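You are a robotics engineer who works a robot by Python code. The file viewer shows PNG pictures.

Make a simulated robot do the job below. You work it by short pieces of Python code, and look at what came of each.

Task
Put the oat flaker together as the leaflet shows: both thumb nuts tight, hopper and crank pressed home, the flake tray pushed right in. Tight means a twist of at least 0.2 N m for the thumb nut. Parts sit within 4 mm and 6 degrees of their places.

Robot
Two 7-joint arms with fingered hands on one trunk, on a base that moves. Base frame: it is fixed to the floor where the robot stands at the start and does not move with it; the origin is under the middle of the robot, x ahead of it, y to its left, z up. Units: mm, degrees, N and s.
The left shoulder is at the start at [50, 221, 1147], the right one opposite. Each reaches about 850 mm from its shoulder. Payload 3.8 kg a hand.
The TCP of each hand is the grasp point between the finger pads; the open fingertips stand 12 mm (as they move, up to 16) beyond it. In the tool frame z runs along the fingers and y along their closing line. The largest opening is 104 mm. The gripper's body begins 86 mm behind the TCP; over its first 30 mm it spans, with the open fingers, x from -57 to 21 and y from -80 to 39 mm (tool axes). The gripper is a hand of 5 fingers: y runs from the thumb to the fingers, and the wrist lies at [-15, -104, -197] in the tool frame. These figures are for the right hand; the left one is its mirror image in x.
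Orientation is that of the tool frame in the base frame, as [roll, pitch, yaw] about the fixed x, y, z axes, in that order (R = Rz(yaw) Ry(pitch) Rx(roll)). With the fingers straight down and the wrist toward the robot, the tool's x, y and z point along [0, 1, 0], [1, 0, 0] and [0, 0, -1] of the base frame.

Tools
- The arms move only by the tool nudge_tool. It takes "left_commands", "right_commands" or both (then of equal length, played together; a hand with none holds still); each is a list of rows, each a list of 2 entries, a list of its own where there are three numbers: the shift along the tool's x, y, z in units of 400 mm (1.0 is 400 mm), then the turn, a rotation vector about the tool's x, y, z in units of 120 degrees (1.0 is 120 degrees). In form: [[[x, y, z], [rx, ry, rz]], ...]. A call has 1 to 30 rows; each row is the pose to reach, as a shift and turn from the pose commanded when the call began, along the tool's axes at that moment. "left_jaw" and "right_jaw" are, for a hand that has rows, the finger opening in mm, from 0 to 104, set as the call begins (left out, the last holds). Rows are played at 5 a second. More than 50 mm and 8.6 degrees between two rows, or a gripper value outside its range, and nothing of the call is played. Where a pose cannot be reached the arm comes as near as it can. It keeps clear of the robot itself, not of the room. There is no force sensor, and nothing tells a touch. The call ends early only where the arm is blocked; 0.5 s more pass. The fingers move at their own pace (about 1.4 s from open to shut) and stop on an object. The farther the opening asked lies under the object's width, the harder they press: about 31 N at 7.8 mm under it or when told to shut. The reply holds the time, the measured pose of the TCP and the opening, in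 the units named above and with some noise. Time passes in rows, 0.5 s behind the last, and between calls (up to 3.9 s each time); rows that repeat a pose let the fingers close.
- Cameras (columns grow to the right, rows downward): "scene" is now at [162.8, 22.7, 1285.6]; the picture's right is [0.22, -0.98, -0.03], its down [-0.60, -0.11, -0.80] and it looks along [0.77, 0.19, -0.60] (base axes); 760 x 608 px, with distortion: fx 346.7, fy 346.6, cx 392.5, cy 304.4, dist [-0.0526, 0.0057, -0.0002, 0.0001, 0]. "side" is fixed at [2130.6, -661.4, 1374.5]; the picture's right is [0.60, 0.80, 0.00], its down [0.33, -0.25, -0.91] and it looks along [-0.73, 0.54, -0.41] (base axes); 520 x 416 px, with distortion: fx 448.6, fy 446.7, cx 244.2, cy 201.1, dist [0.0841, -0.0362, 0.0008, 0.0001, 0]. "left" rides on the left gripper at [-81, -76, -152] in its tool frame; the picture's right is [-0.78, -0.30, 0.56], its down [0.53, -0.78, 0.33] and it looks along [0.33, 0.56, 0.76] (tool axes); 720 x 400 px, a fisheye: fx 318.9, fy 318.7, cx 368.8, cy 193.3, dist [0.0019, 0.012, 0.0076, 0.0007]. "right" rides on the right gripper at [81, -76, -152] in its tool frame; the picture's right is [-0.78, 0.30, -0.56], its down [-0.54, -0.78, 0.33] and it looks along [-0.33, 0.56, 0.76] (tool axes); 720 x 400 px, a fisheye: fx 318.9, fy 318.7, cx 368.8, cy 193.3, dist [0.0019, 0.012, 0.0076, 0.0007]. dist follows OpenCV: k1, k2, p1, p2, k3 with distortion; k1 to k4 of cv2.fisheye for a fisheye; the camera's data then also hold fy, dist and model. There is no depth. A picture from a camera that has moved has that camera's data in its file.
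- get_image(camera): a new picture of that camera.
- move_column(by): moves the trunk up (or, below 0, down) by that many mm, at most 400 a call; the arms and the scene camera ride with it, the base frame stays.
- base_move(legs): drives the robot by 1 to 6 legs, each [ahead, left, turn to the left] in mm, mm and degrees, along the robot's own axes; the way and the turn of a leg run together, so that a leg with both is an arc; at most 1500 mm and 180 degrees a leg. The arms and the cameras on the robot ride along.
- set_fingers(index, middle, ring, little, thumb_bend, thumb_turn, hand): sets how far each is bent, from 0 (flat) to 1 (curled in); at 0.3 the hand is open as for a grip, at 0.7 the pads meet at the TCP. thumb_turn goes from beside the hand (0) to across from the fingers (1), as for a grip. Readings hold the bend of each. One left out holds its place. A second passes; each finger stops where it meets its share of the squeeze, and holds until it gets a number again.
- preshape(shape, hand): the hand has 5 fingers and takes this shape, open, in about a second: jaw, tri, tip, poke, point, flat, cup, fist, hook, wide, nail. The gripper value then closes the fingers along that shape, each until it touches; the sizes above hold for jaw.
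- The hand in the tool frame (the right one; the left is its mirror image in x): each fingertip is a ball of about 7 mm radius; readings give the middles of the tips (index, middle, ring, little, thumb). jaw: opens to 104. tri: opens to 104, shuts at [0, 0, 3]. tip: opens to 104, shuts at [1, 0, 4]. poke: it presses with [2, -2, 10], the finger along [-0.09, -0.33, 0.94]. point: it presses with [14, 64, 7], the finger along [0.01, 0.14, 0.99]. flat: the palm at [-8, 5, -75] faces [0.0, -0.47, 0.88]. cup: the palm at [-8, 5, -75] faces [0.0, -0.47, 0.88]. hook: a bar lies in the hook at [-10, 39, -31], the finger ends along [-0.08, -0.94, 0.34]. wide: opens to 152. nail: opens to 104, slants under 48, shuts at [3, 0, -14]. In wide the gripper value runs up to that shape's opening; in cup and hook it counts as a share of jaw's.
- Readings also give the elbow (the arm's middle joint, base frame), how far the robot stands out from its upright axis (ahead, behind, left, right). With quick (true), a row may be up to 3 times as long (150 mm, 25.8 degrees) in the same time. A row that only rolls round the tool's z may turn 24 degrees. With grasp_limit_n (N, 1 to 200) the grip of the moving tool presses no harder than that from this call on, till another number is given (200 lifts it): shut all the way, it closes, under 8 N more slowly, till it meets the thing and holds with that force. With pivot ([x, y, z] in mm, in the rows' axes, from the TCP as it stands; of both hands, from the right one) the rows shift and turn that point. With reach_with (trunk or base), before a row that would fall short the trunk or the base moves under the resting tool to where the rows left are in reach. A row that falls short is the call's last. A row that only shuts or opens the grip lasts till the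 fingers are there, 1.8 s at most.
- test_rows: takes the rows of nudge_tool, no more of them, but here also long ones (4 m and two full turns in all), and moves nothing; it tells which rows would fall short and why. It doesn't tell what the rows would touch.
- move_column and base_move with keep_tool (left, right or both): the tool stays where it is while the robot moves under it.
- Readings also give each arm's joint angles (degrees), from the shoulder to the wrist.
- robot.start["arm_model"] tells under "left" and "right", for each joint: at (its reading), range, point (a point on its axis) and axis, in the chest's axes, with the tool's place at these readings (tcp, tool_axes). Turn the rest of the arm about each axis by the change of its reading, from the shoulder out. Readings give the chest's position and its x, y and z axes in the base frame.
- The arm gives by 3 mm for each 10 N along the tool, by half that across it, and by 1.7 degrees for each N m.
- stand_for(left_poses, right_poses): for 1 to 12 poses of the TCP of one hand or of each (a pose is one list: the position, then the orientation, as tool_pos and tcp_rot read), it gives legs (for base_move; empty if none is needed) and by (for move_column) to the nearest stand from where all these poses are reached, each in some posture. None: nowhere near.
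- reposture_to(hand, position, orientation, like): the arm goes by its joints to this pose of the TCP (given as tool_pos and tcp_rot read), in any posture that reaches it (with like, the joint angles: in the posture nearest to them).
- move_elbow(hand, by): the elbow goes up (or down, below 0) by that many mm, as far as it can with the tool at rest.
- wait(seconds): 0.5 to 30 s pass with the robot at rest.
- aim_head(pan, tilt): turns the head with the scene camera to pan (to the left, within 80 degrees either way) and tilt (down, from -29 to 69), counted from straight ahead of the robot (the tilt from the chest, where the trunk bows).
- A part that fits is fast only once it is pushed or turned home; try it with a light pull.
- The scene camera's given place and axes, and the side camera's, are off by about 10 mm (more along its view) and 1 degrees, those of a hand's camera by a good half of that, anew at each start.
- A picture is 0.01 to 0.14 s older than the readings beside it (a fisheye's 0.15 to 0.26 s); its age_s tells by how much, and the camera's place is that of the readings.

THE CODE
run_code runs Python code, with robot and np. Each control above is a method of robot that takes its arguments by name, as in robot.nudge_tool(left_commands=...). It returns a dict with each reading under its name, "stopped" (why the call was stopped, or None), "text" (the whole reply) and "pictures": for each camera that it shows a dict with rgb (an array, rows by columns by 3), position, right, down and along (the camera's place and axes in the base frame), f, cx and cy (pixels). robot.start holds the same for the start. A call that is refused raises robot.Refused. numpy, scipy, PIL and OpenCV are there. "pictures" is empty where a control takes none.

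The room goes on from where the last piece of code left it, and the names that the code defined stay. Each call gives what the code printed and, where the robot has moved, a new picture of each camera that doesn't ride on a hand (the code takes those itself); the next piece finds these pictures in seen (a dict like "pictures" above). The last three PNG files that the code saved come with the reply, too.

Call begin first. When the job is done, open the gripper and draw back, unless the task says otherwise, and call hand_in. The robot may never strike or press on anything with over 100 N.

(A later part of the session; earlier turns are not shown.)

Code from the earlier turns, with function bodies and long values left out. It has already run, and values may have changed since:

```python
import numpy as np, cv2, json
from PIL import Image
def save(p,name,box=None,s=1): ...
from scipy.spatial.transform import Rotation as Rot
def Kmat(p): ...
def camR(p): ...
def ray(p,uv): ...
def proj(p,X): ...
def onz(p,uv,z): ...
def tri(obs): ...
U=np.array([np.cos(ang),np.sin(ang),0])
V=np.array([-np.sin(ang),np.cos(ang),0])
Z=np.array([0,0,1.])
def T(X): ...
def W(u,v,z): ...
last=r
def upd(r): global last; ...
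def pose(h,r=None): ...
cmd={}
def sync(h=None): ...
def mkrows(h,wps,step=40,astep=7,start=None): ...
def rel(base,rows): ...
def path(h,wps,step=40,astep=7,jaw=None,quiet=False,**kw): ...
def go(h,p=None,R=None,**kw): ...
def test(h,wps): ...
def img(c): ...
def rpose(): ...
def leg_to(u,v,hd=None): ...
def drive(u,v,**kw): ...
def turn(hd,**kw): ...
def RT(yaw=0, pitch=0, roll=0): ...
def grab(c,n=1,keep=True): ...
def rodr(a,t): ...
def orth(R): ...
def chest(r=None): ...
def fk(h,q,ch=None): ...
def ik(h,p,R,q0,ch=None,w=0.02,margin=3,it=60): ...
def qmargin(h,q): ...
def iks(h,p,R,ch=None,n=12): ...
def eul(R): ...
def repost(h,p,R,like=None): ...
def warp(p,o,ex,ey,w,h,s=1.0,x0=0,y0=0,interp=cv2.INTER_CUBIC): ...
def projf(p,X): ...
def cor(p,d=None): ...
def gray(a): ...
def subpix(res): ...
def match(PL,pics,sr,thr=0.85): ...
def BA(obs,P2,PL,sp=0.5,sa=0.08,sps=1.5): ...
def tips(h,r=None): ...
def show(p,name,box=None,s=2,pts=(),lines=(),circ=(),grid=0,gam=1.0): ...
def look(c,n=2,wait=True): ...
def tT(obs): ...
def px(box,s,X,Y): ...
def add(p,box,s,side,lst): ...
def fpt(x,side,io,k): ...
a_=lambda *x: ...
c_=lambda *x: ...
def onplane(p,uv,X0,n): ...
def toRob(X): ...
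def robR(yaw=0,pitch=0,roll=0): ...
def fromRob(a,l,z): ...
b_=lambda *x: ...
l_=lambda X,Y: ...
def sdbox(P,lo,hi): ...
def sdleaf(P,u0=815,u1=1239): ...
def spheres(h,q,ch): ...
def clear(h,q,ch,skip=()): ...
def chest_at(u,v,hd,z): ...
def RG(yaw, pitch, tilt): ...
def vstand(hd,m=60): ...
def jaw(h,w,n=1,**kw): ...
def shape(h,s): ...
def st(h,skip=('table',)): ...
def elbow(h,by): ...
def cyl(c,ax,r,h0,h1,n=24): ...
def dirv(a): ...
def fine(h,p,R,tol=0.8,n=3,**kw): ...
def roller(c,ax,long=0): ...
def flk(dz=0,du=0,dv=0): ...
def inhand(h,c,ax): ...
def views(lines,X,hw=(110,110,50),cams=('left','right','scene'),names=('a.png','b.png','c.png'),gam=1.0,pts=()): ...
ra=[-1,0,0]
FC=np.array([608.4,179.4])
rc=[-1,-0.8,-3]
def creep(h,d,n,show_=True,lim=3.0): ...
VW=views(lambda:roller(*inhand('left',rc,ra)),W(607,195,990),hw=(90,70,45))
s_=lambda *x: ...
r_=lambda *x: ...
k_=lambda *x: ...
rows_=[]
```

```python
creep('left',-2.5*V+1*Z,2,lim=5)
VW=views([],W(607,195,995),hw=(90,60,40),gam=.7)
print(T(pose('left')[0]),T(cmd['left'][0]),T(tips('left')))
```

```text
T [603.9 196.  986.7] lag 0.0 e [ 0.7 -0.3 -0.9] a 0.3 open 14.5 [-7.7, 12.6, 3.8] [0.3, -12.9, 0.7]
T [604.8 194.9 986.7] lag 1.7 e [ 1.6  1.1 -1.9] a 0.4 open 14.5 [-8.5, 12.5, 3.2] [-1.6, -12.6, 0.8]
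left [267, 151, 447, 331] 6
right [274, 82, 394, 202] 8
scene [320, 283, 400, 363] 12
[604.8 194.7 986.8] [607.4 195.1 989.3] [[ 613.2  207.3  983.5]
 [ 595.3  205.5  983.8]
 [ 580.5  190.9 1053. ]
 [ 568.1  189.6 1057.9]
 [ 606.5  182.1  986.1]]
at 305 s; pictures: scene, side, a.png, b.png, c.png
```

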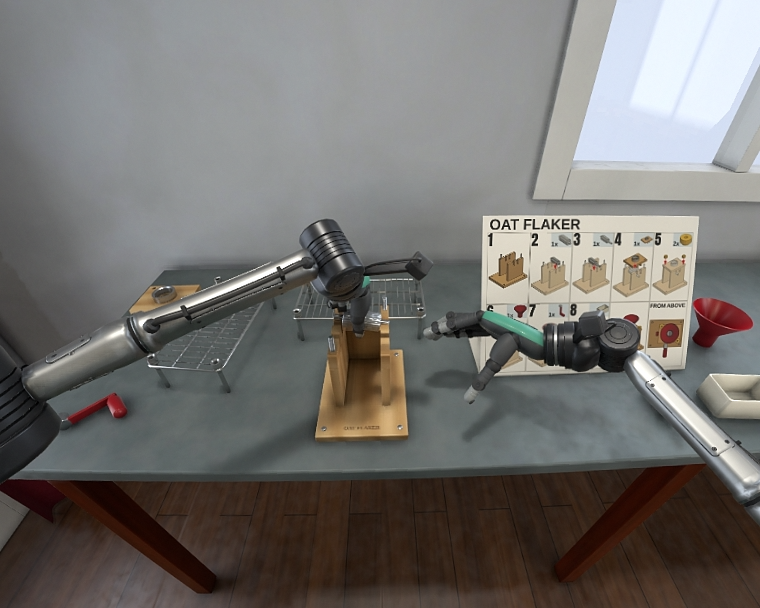

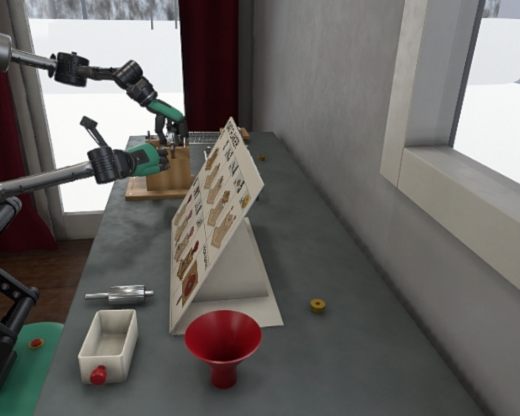

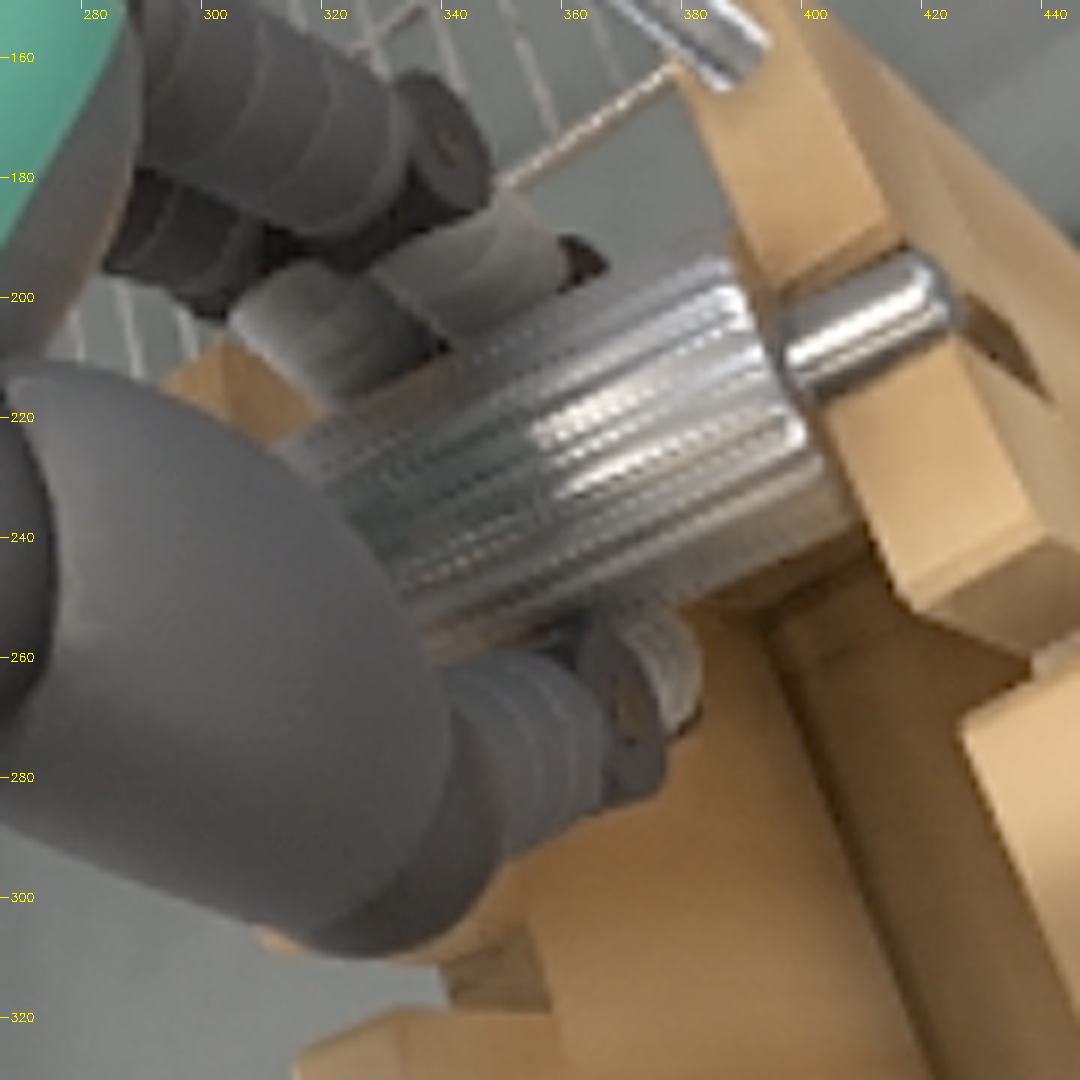

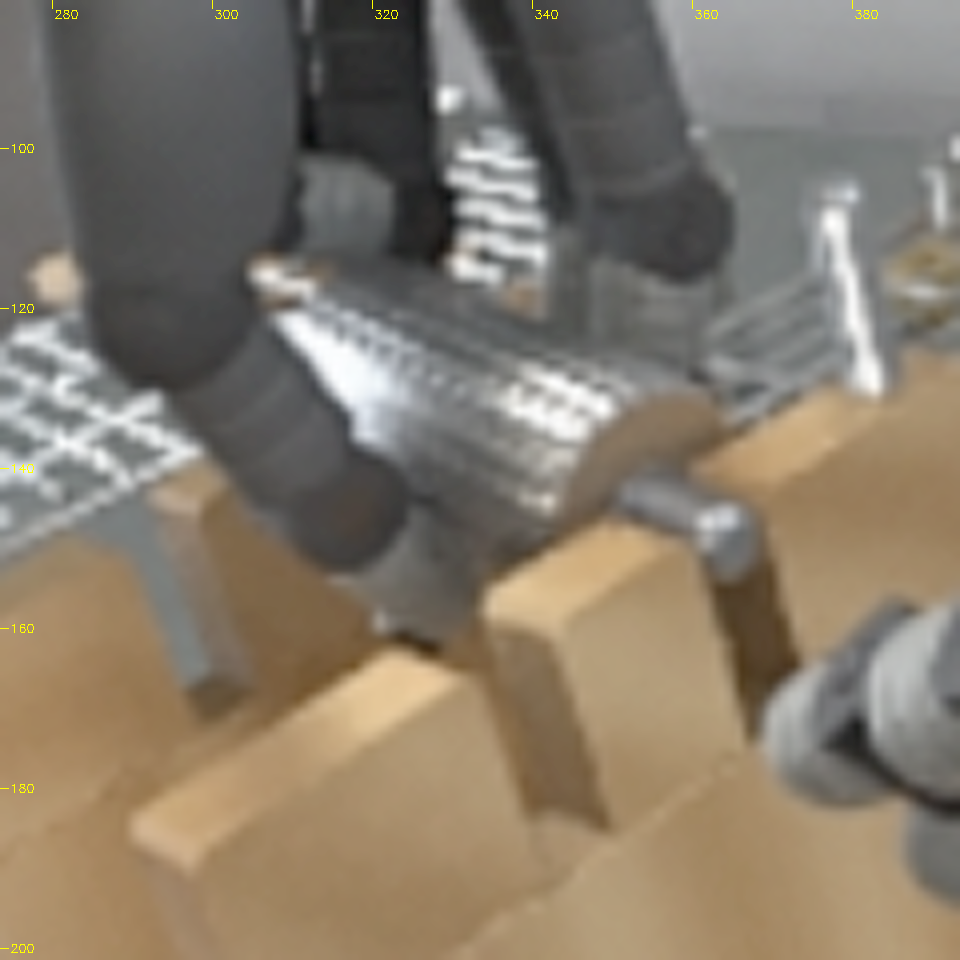

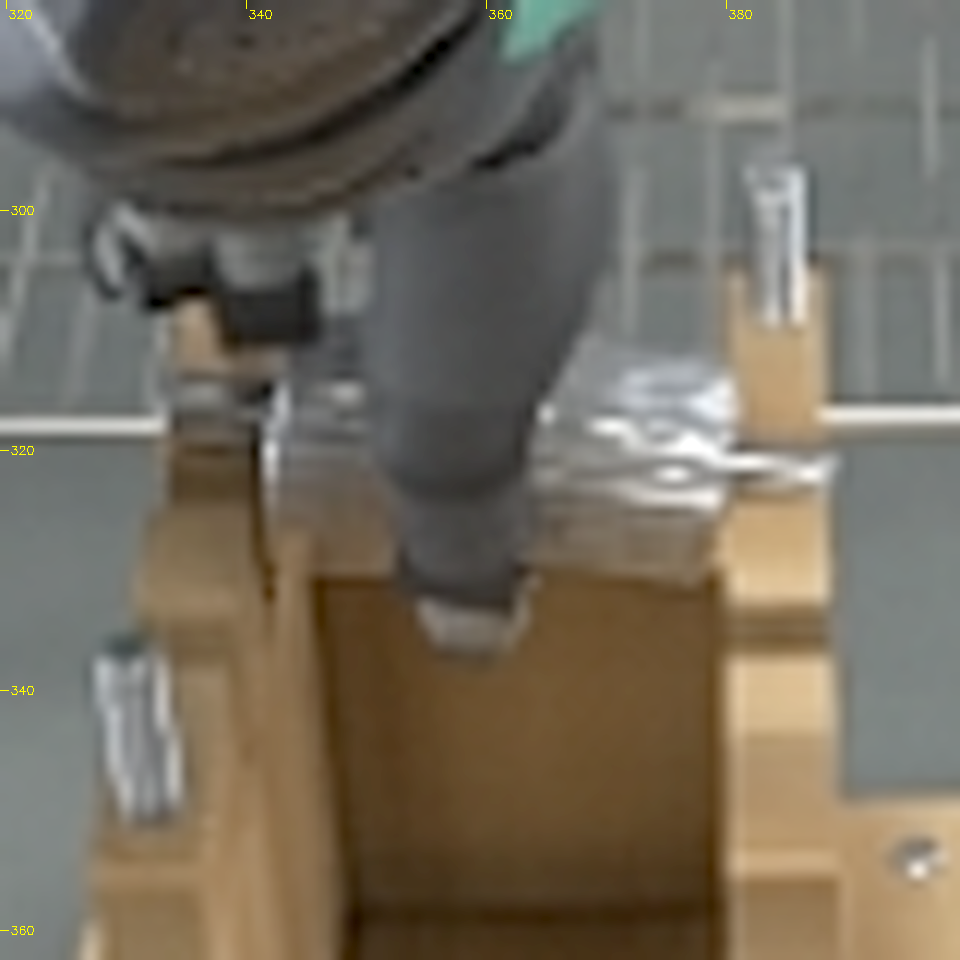

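```python
go('left',cmd['left'][0]+1.5*U+1.0*V,Rot.from_rotvec(-V*np.radians(3)).as_matrix()@RT(0,0),astep=1.5)
jaw('left',19,2); print(last['left_opening'])
VW=views([],W(607,195,995),hw=(90,60,40),gam=.7)
print(T(pose('left')[0]),T(cmd['left'][0]),T(tips('left')))
```

```text
left T [605.7 196.  987.1] err [-2.8  1.5 -2.2] aerr 0.2 open 14.7 q [70.7, 28.4, -71.9, 89.0, 39.9, -74.8, 61.2]
19.8
left [264, 154, 444, 334] 6
right [274, 82, 394, 202] 8
scene [319, 283, 399, 363] 12
[608.2 194.3 987.8] [608.9 196.1 989.3] [[ 618.7  209.4  984.7]
 [ 599.3  207.6  984.2]
 [ 580.2  189.9 1052.5]
 [ 567.6  188.7 1056.6]
 [ 608.2  179.5  985.8]]
at 307 s; pictures: scene, side, a.png, b.png, c.png
```

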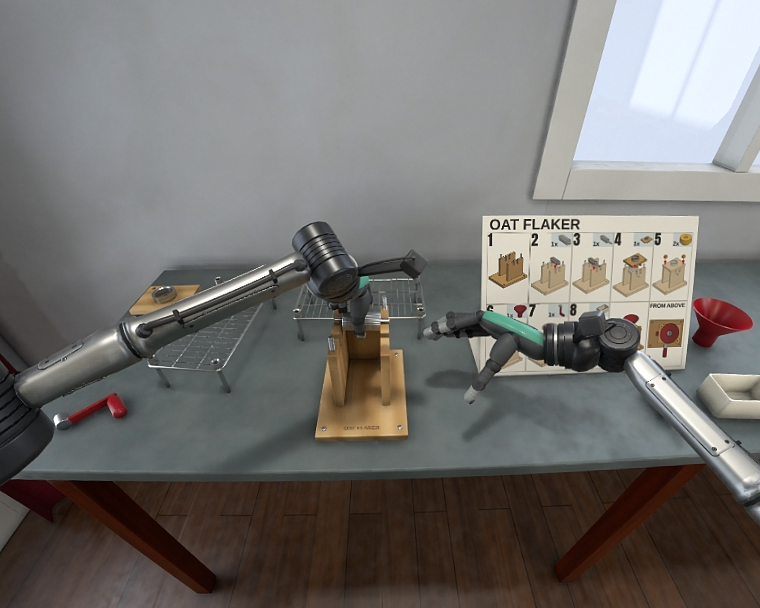

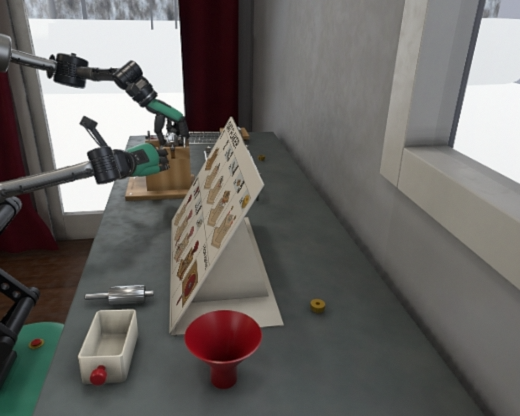

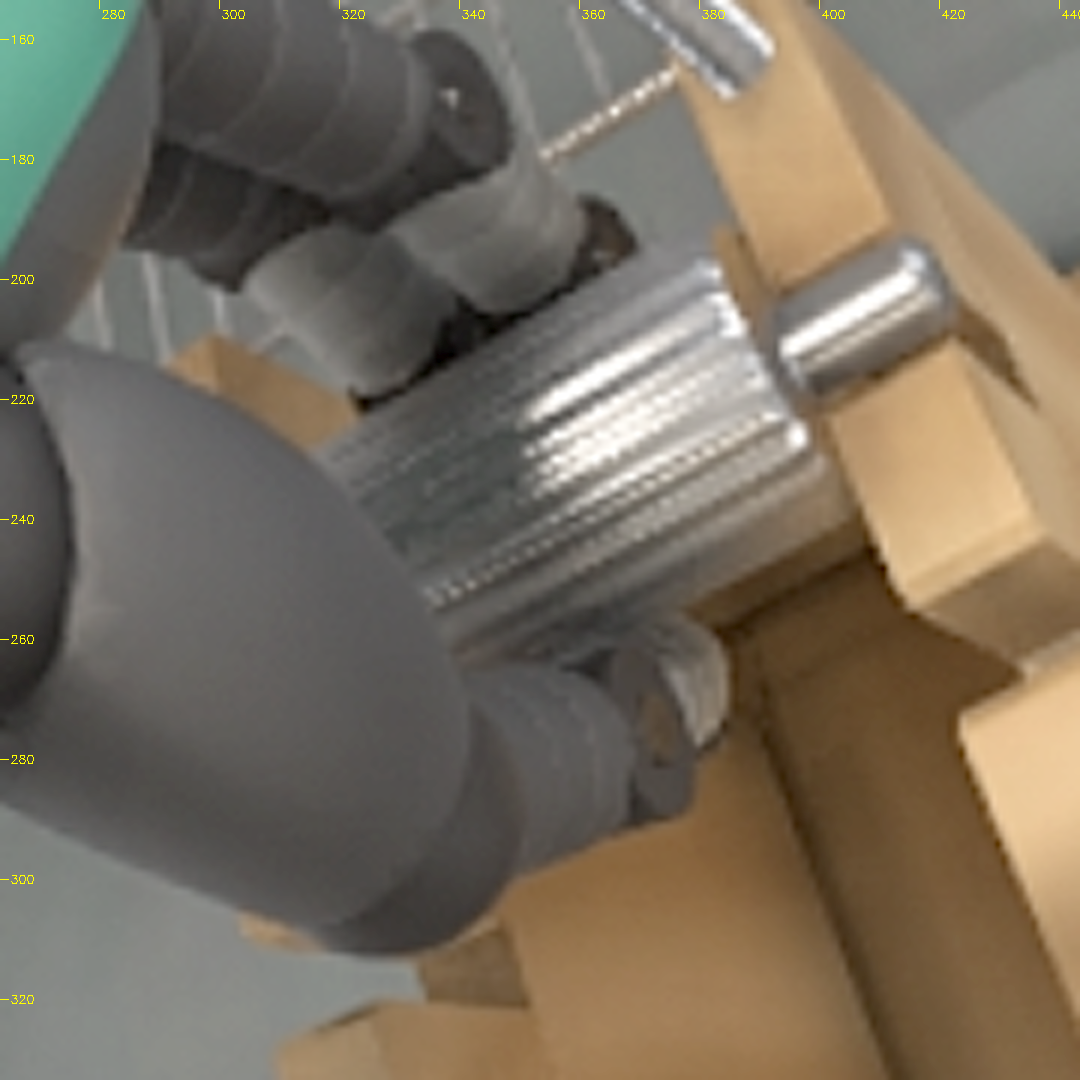

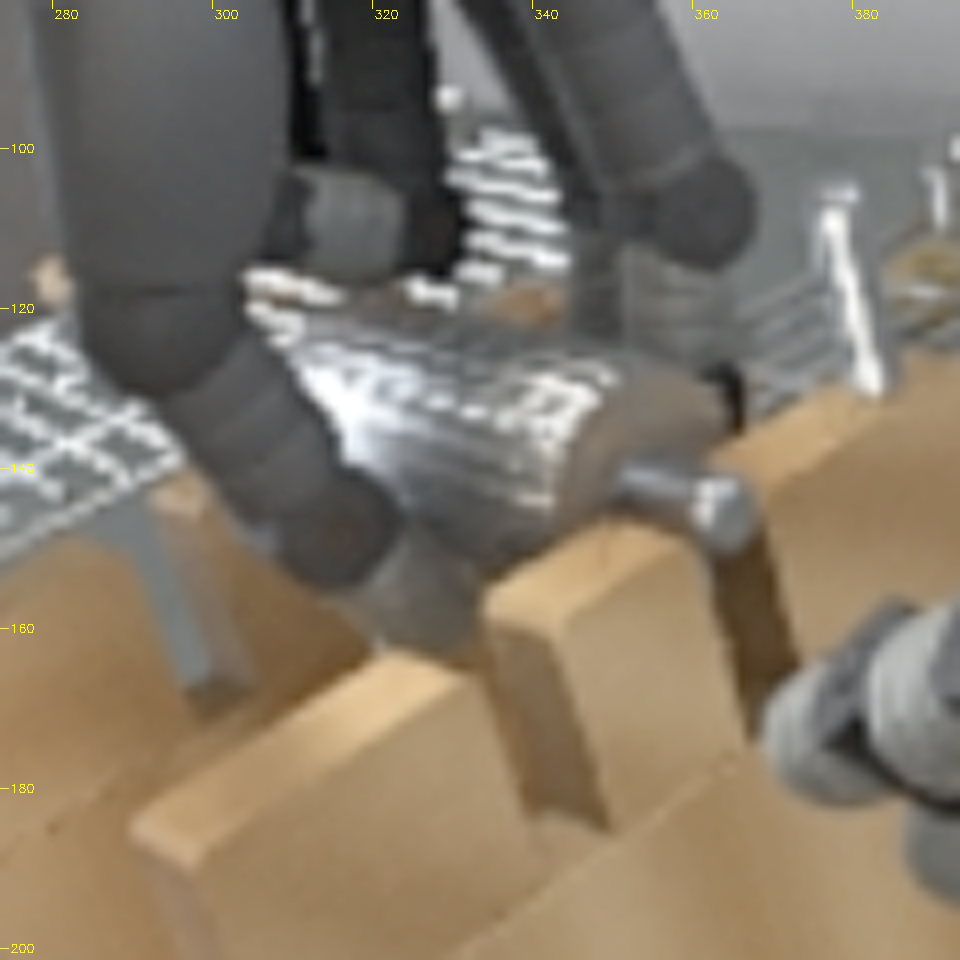

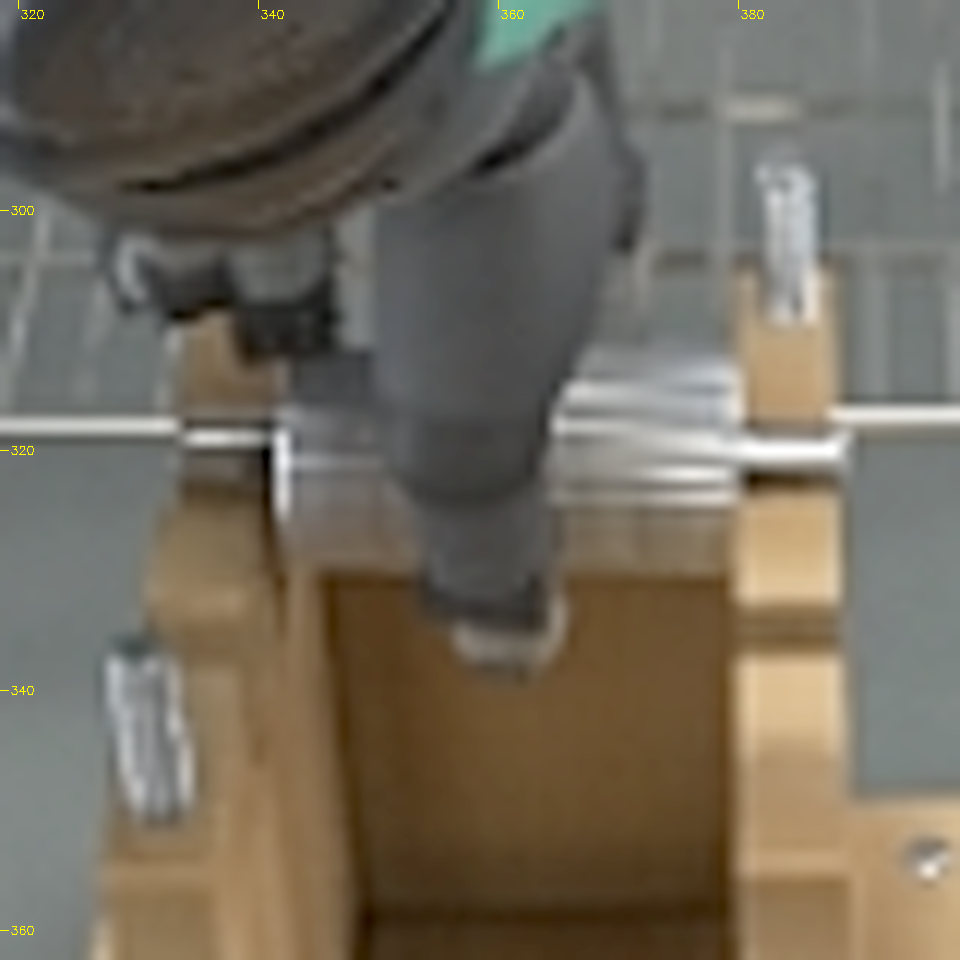

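```python
creep('left',-2.5*Z,4,lim=4)
VW=views([],W(607,195,990),hw=(90,60,40),gam=.7)
print(T(pose('left')[0]),T(cmd['left'][0]),T(tips('left')))
```

```text
T [608.3 194.7 987.4] lag 2.1 e [0.  0.4 2.1] a 0.2 open 15.6 [-9.4, 15.4, 4.3] [0.1, -18.3, 2.7]
T [608.5 195.5 985.1] lag 2.3 e [0.3 1.2 2.3] a 0.2 open 19.9 [-8.9, 17.9, 4.1] [-0.3, -17.9, 1.9]
T [608.2 194.4 981. ] lag 0.7 e [-0.   0.1  0.7] a 0.1 open 17.7 [-8.9, 17.9, 4.1] [-0.3, -17.5, 3.3]
T [608.4 195.4 979.9] lag 2.1 e [0.2 1.  2.1] a 0.1 open 17.3 [-9.6, 17.9, 5.4] [0.2, -18.9, 3.2]
left [262, 154, 442, 334] 6
right [275, 86, 395, 206] 8
scene [320, 286, 400, 366] 12
[608.5 195.3 980. ] [608.9 196.1 979.3] [[ 618.4  213.2  975.1]
 [ 599.6  210.6  974.3]
 [ 580.2  189.1 1035.8]
 [ 568.8  187.4 1041.1]
 [ 608.2  177.6  977.4]]
at 311 s; pictures: scene, side, a.png, b.png, c.png
```

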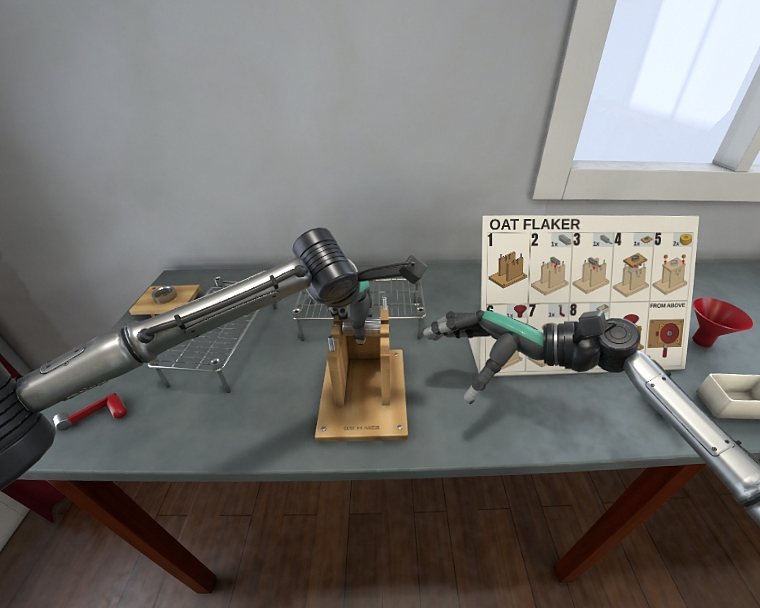

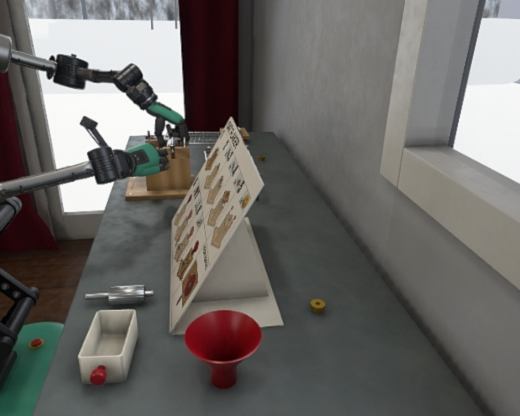

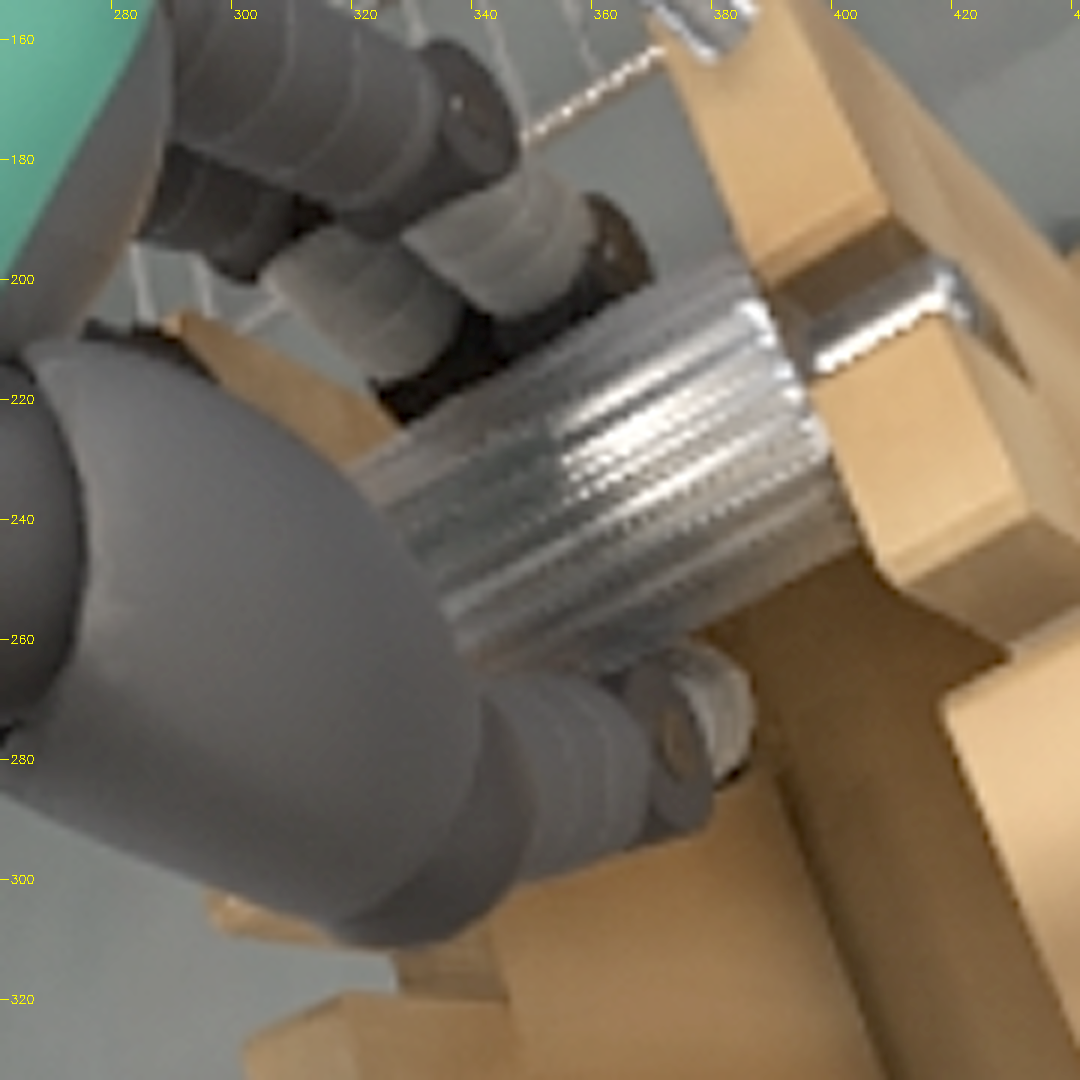

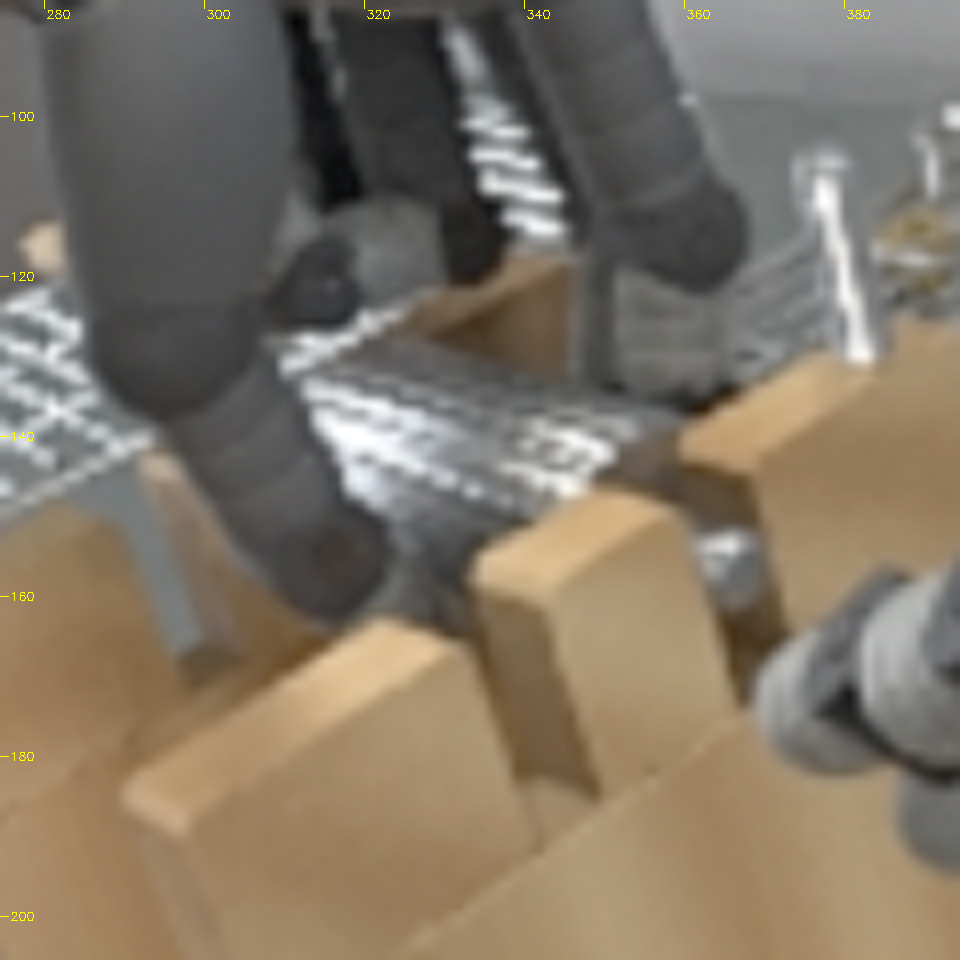

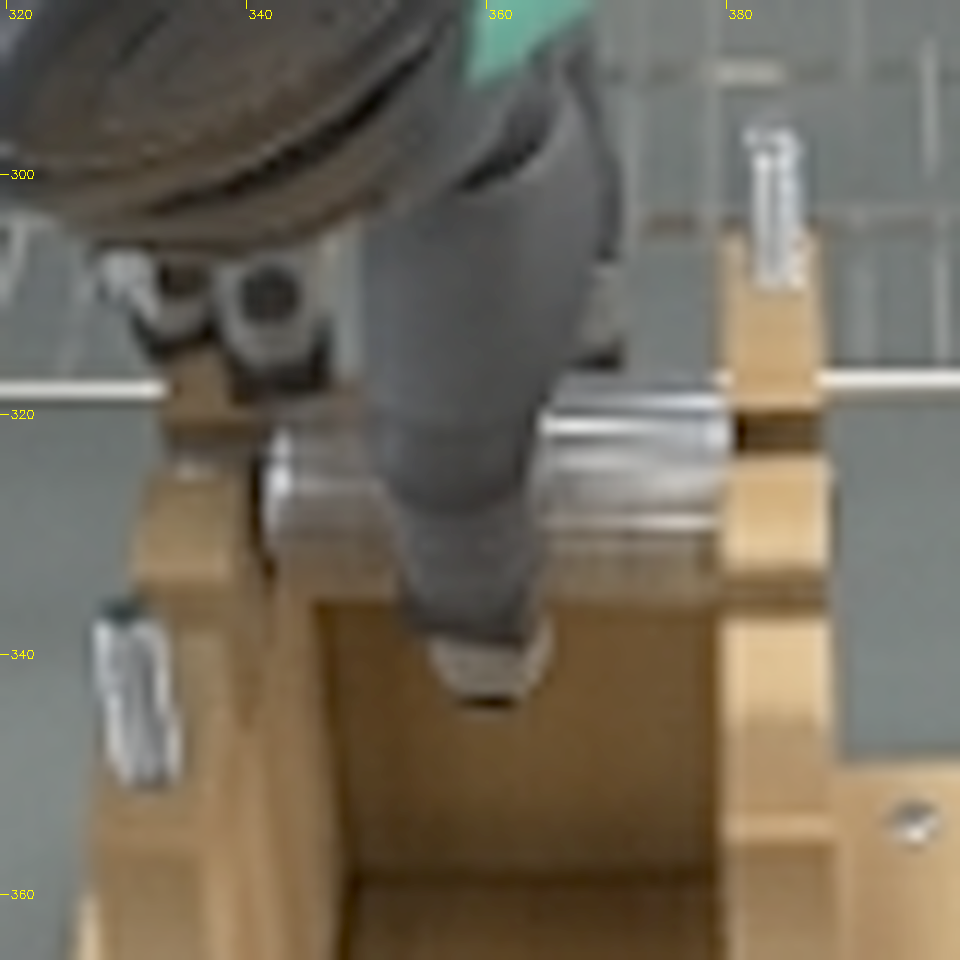

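```python
for w in (23,27,31,36,46):
    jaw('left',w,1); print(last['left_opening'],T(pose('left')[0]))
go('left',W(608,196,1060),RT(0,0),step=10)
VW=views(lambda:roller(W(FC[0],FC[1]+16.5,978),U),W(607,195,985),hw=(90,60,40),gam=.7)
```

```text
24.3 [607.6 194.9 980.2]
29.6 [607.5 194.9 980.4]
30.5 [608.5 194.3 981.4]
34.4 [606.9 194.2 980.2]
44.1 [607.  194.3 980.3]
left T [ 605.9  193.5 1059.7] err [-3.  -1.2 -0.3] aerr 0.2 open 44.1 q [78.0, 26.9, -69.5, 89.5, 44.7, -83.5, 58.0]
left [322, 173, 502, 353] 6
right [277, 90, 397, 210] 8
scene [320, 287, 400, 367] 12
at 319 s; pictures: scene, side, a.png, b.png, c.png
```

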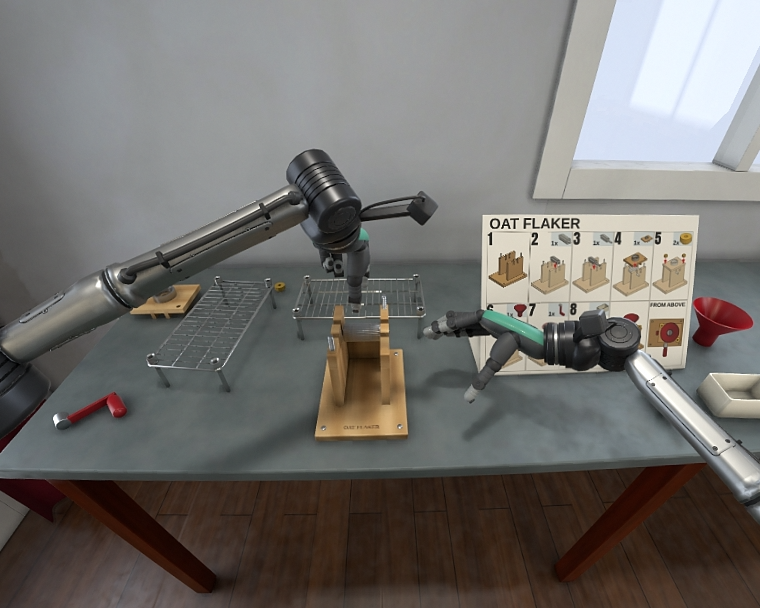

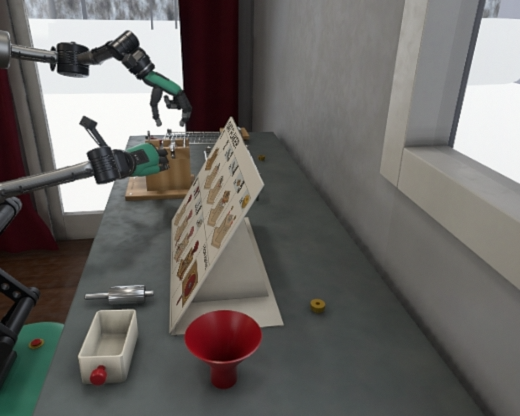

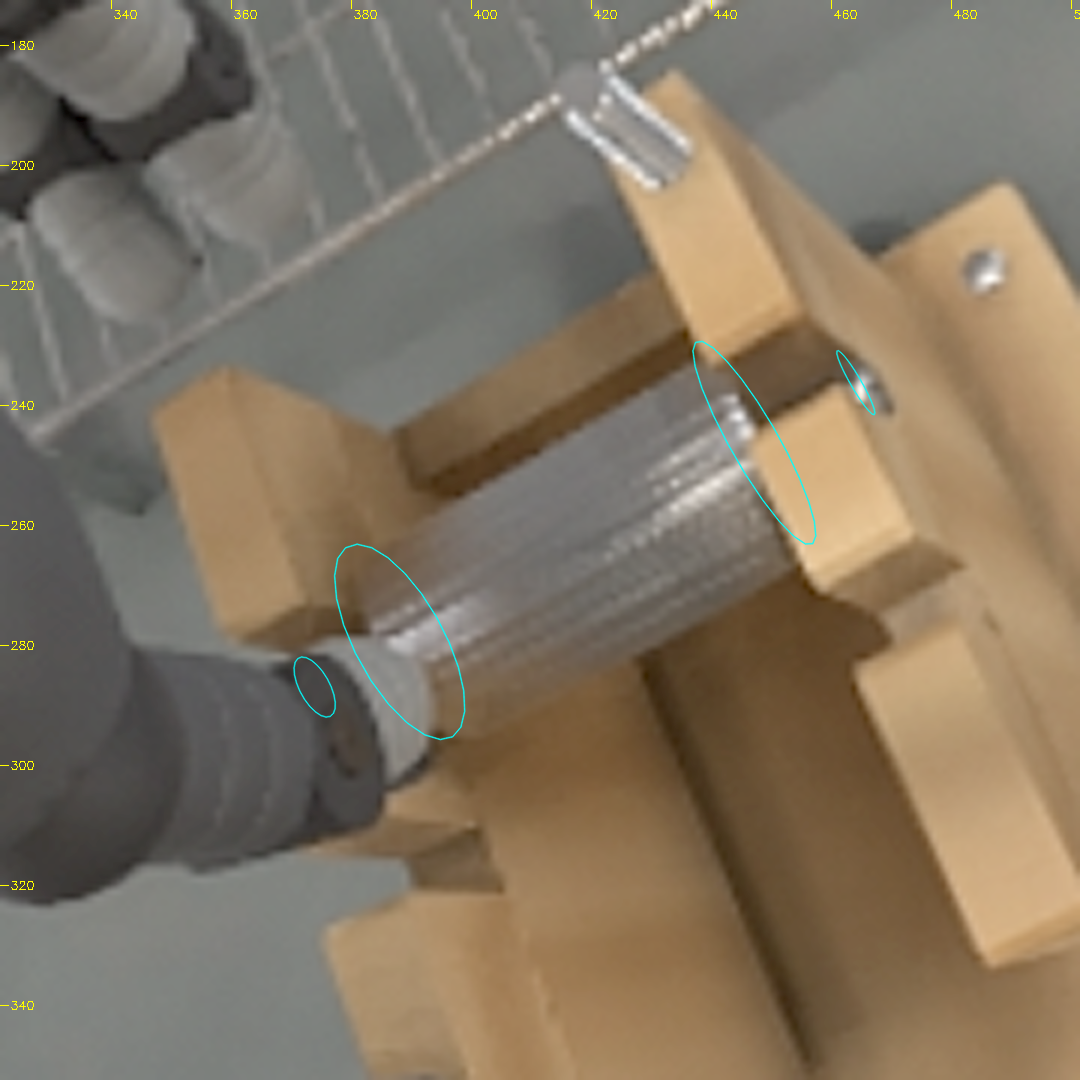

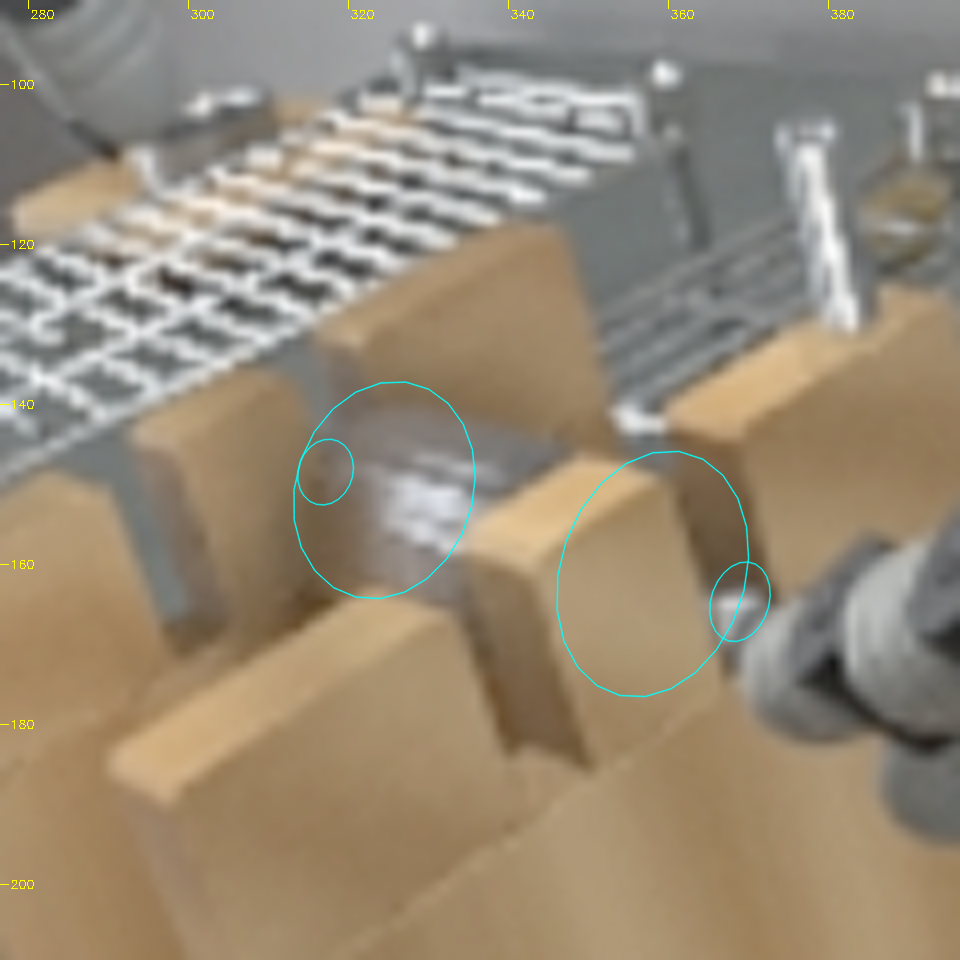

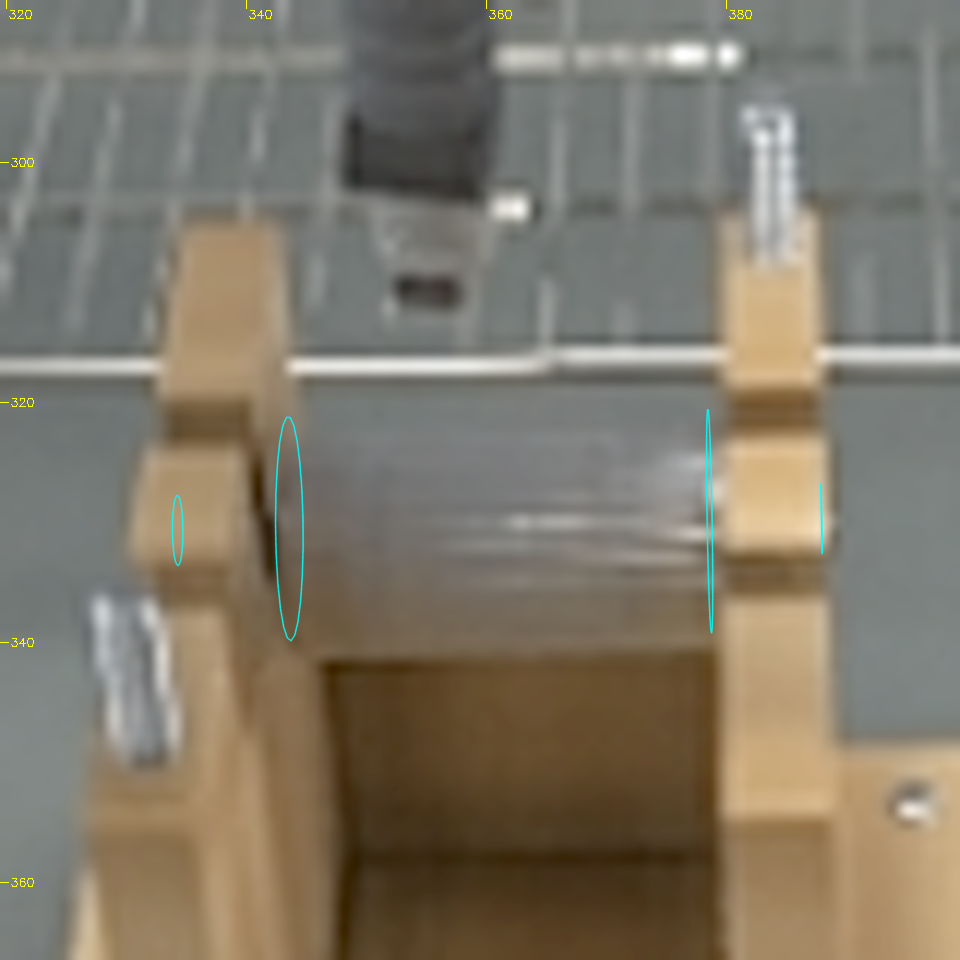

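```python
go('left',W(560,120,1140),RT(0,15),step=30)
go('left',W(440,40,1180),RT(0,35),step=30)
path('right',[(W(820,70,1070),RT(20,25,25)),(W(880,60,1120),RT(0,15,0))],step=30)
shape('right','tri'); jaw('right',64)
drive(1000,-430); st('left'); st('right'); print(T(pose('right')[0]),T(pose('left')[0]))
go('right',W(1250,100,1010),RT(0,0),step=25); st('right')
Ra=look('right'); Sa=look('scene'); show(Ra,'a.png',(120,120,420,400),4,grid=20); show(Sa,'b.png',(400,280,640,460),5,grid=20)
```

```text
left T [ 558.3  117.1 1141.5] err [-2.9 -1.7  1.5] aerr 0.1 open 44.1 q [78.6, 44.9, -65.3, 122.0, 39.2, -90.3, 67.8]
left T [ 478.2   66.3 1167.4] err [ 46.2   4.5 -12.6] aerr 6.5 open 44.1 q [72.0, 70.6, -59.2, 143.7, 32.9, -80.0, 71.8]
right T [ 880.    59.5 1119.9] err [-0.2 -0.4 -0.1] aerr 0.1 open 103.8 q [36.7, 64.2, -23.2, 137.0, 42.7, -82.3, 50.5]
robot [1004.5 -432.1] 60.0
  clear (240, 'flaker', 'palm') elbow [ 519.1 -279.4 1222.8] qm 0.19999999999998863
  clear (267, 'leaf', 'palm') elbow [1482.2 -314.7 1151.1] qm 7.099999999999994
[1231.3   24.1 1120.1] [ 828.7   28.  1167.4]
right T [1247.9  102.  1011.5] err [-0.9  2.8  1.5] aerr 0.2 open 63.6 q [42.8, 49.6, -35.2, 108.8, 41.7, -80.3, 36.8]
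  clear (128, 'hopper', 'palm') elbow [1436.7 -266.2 1111. ] qm 34.7
at 332 s; pictures: scene, side, a.png, b.png
```

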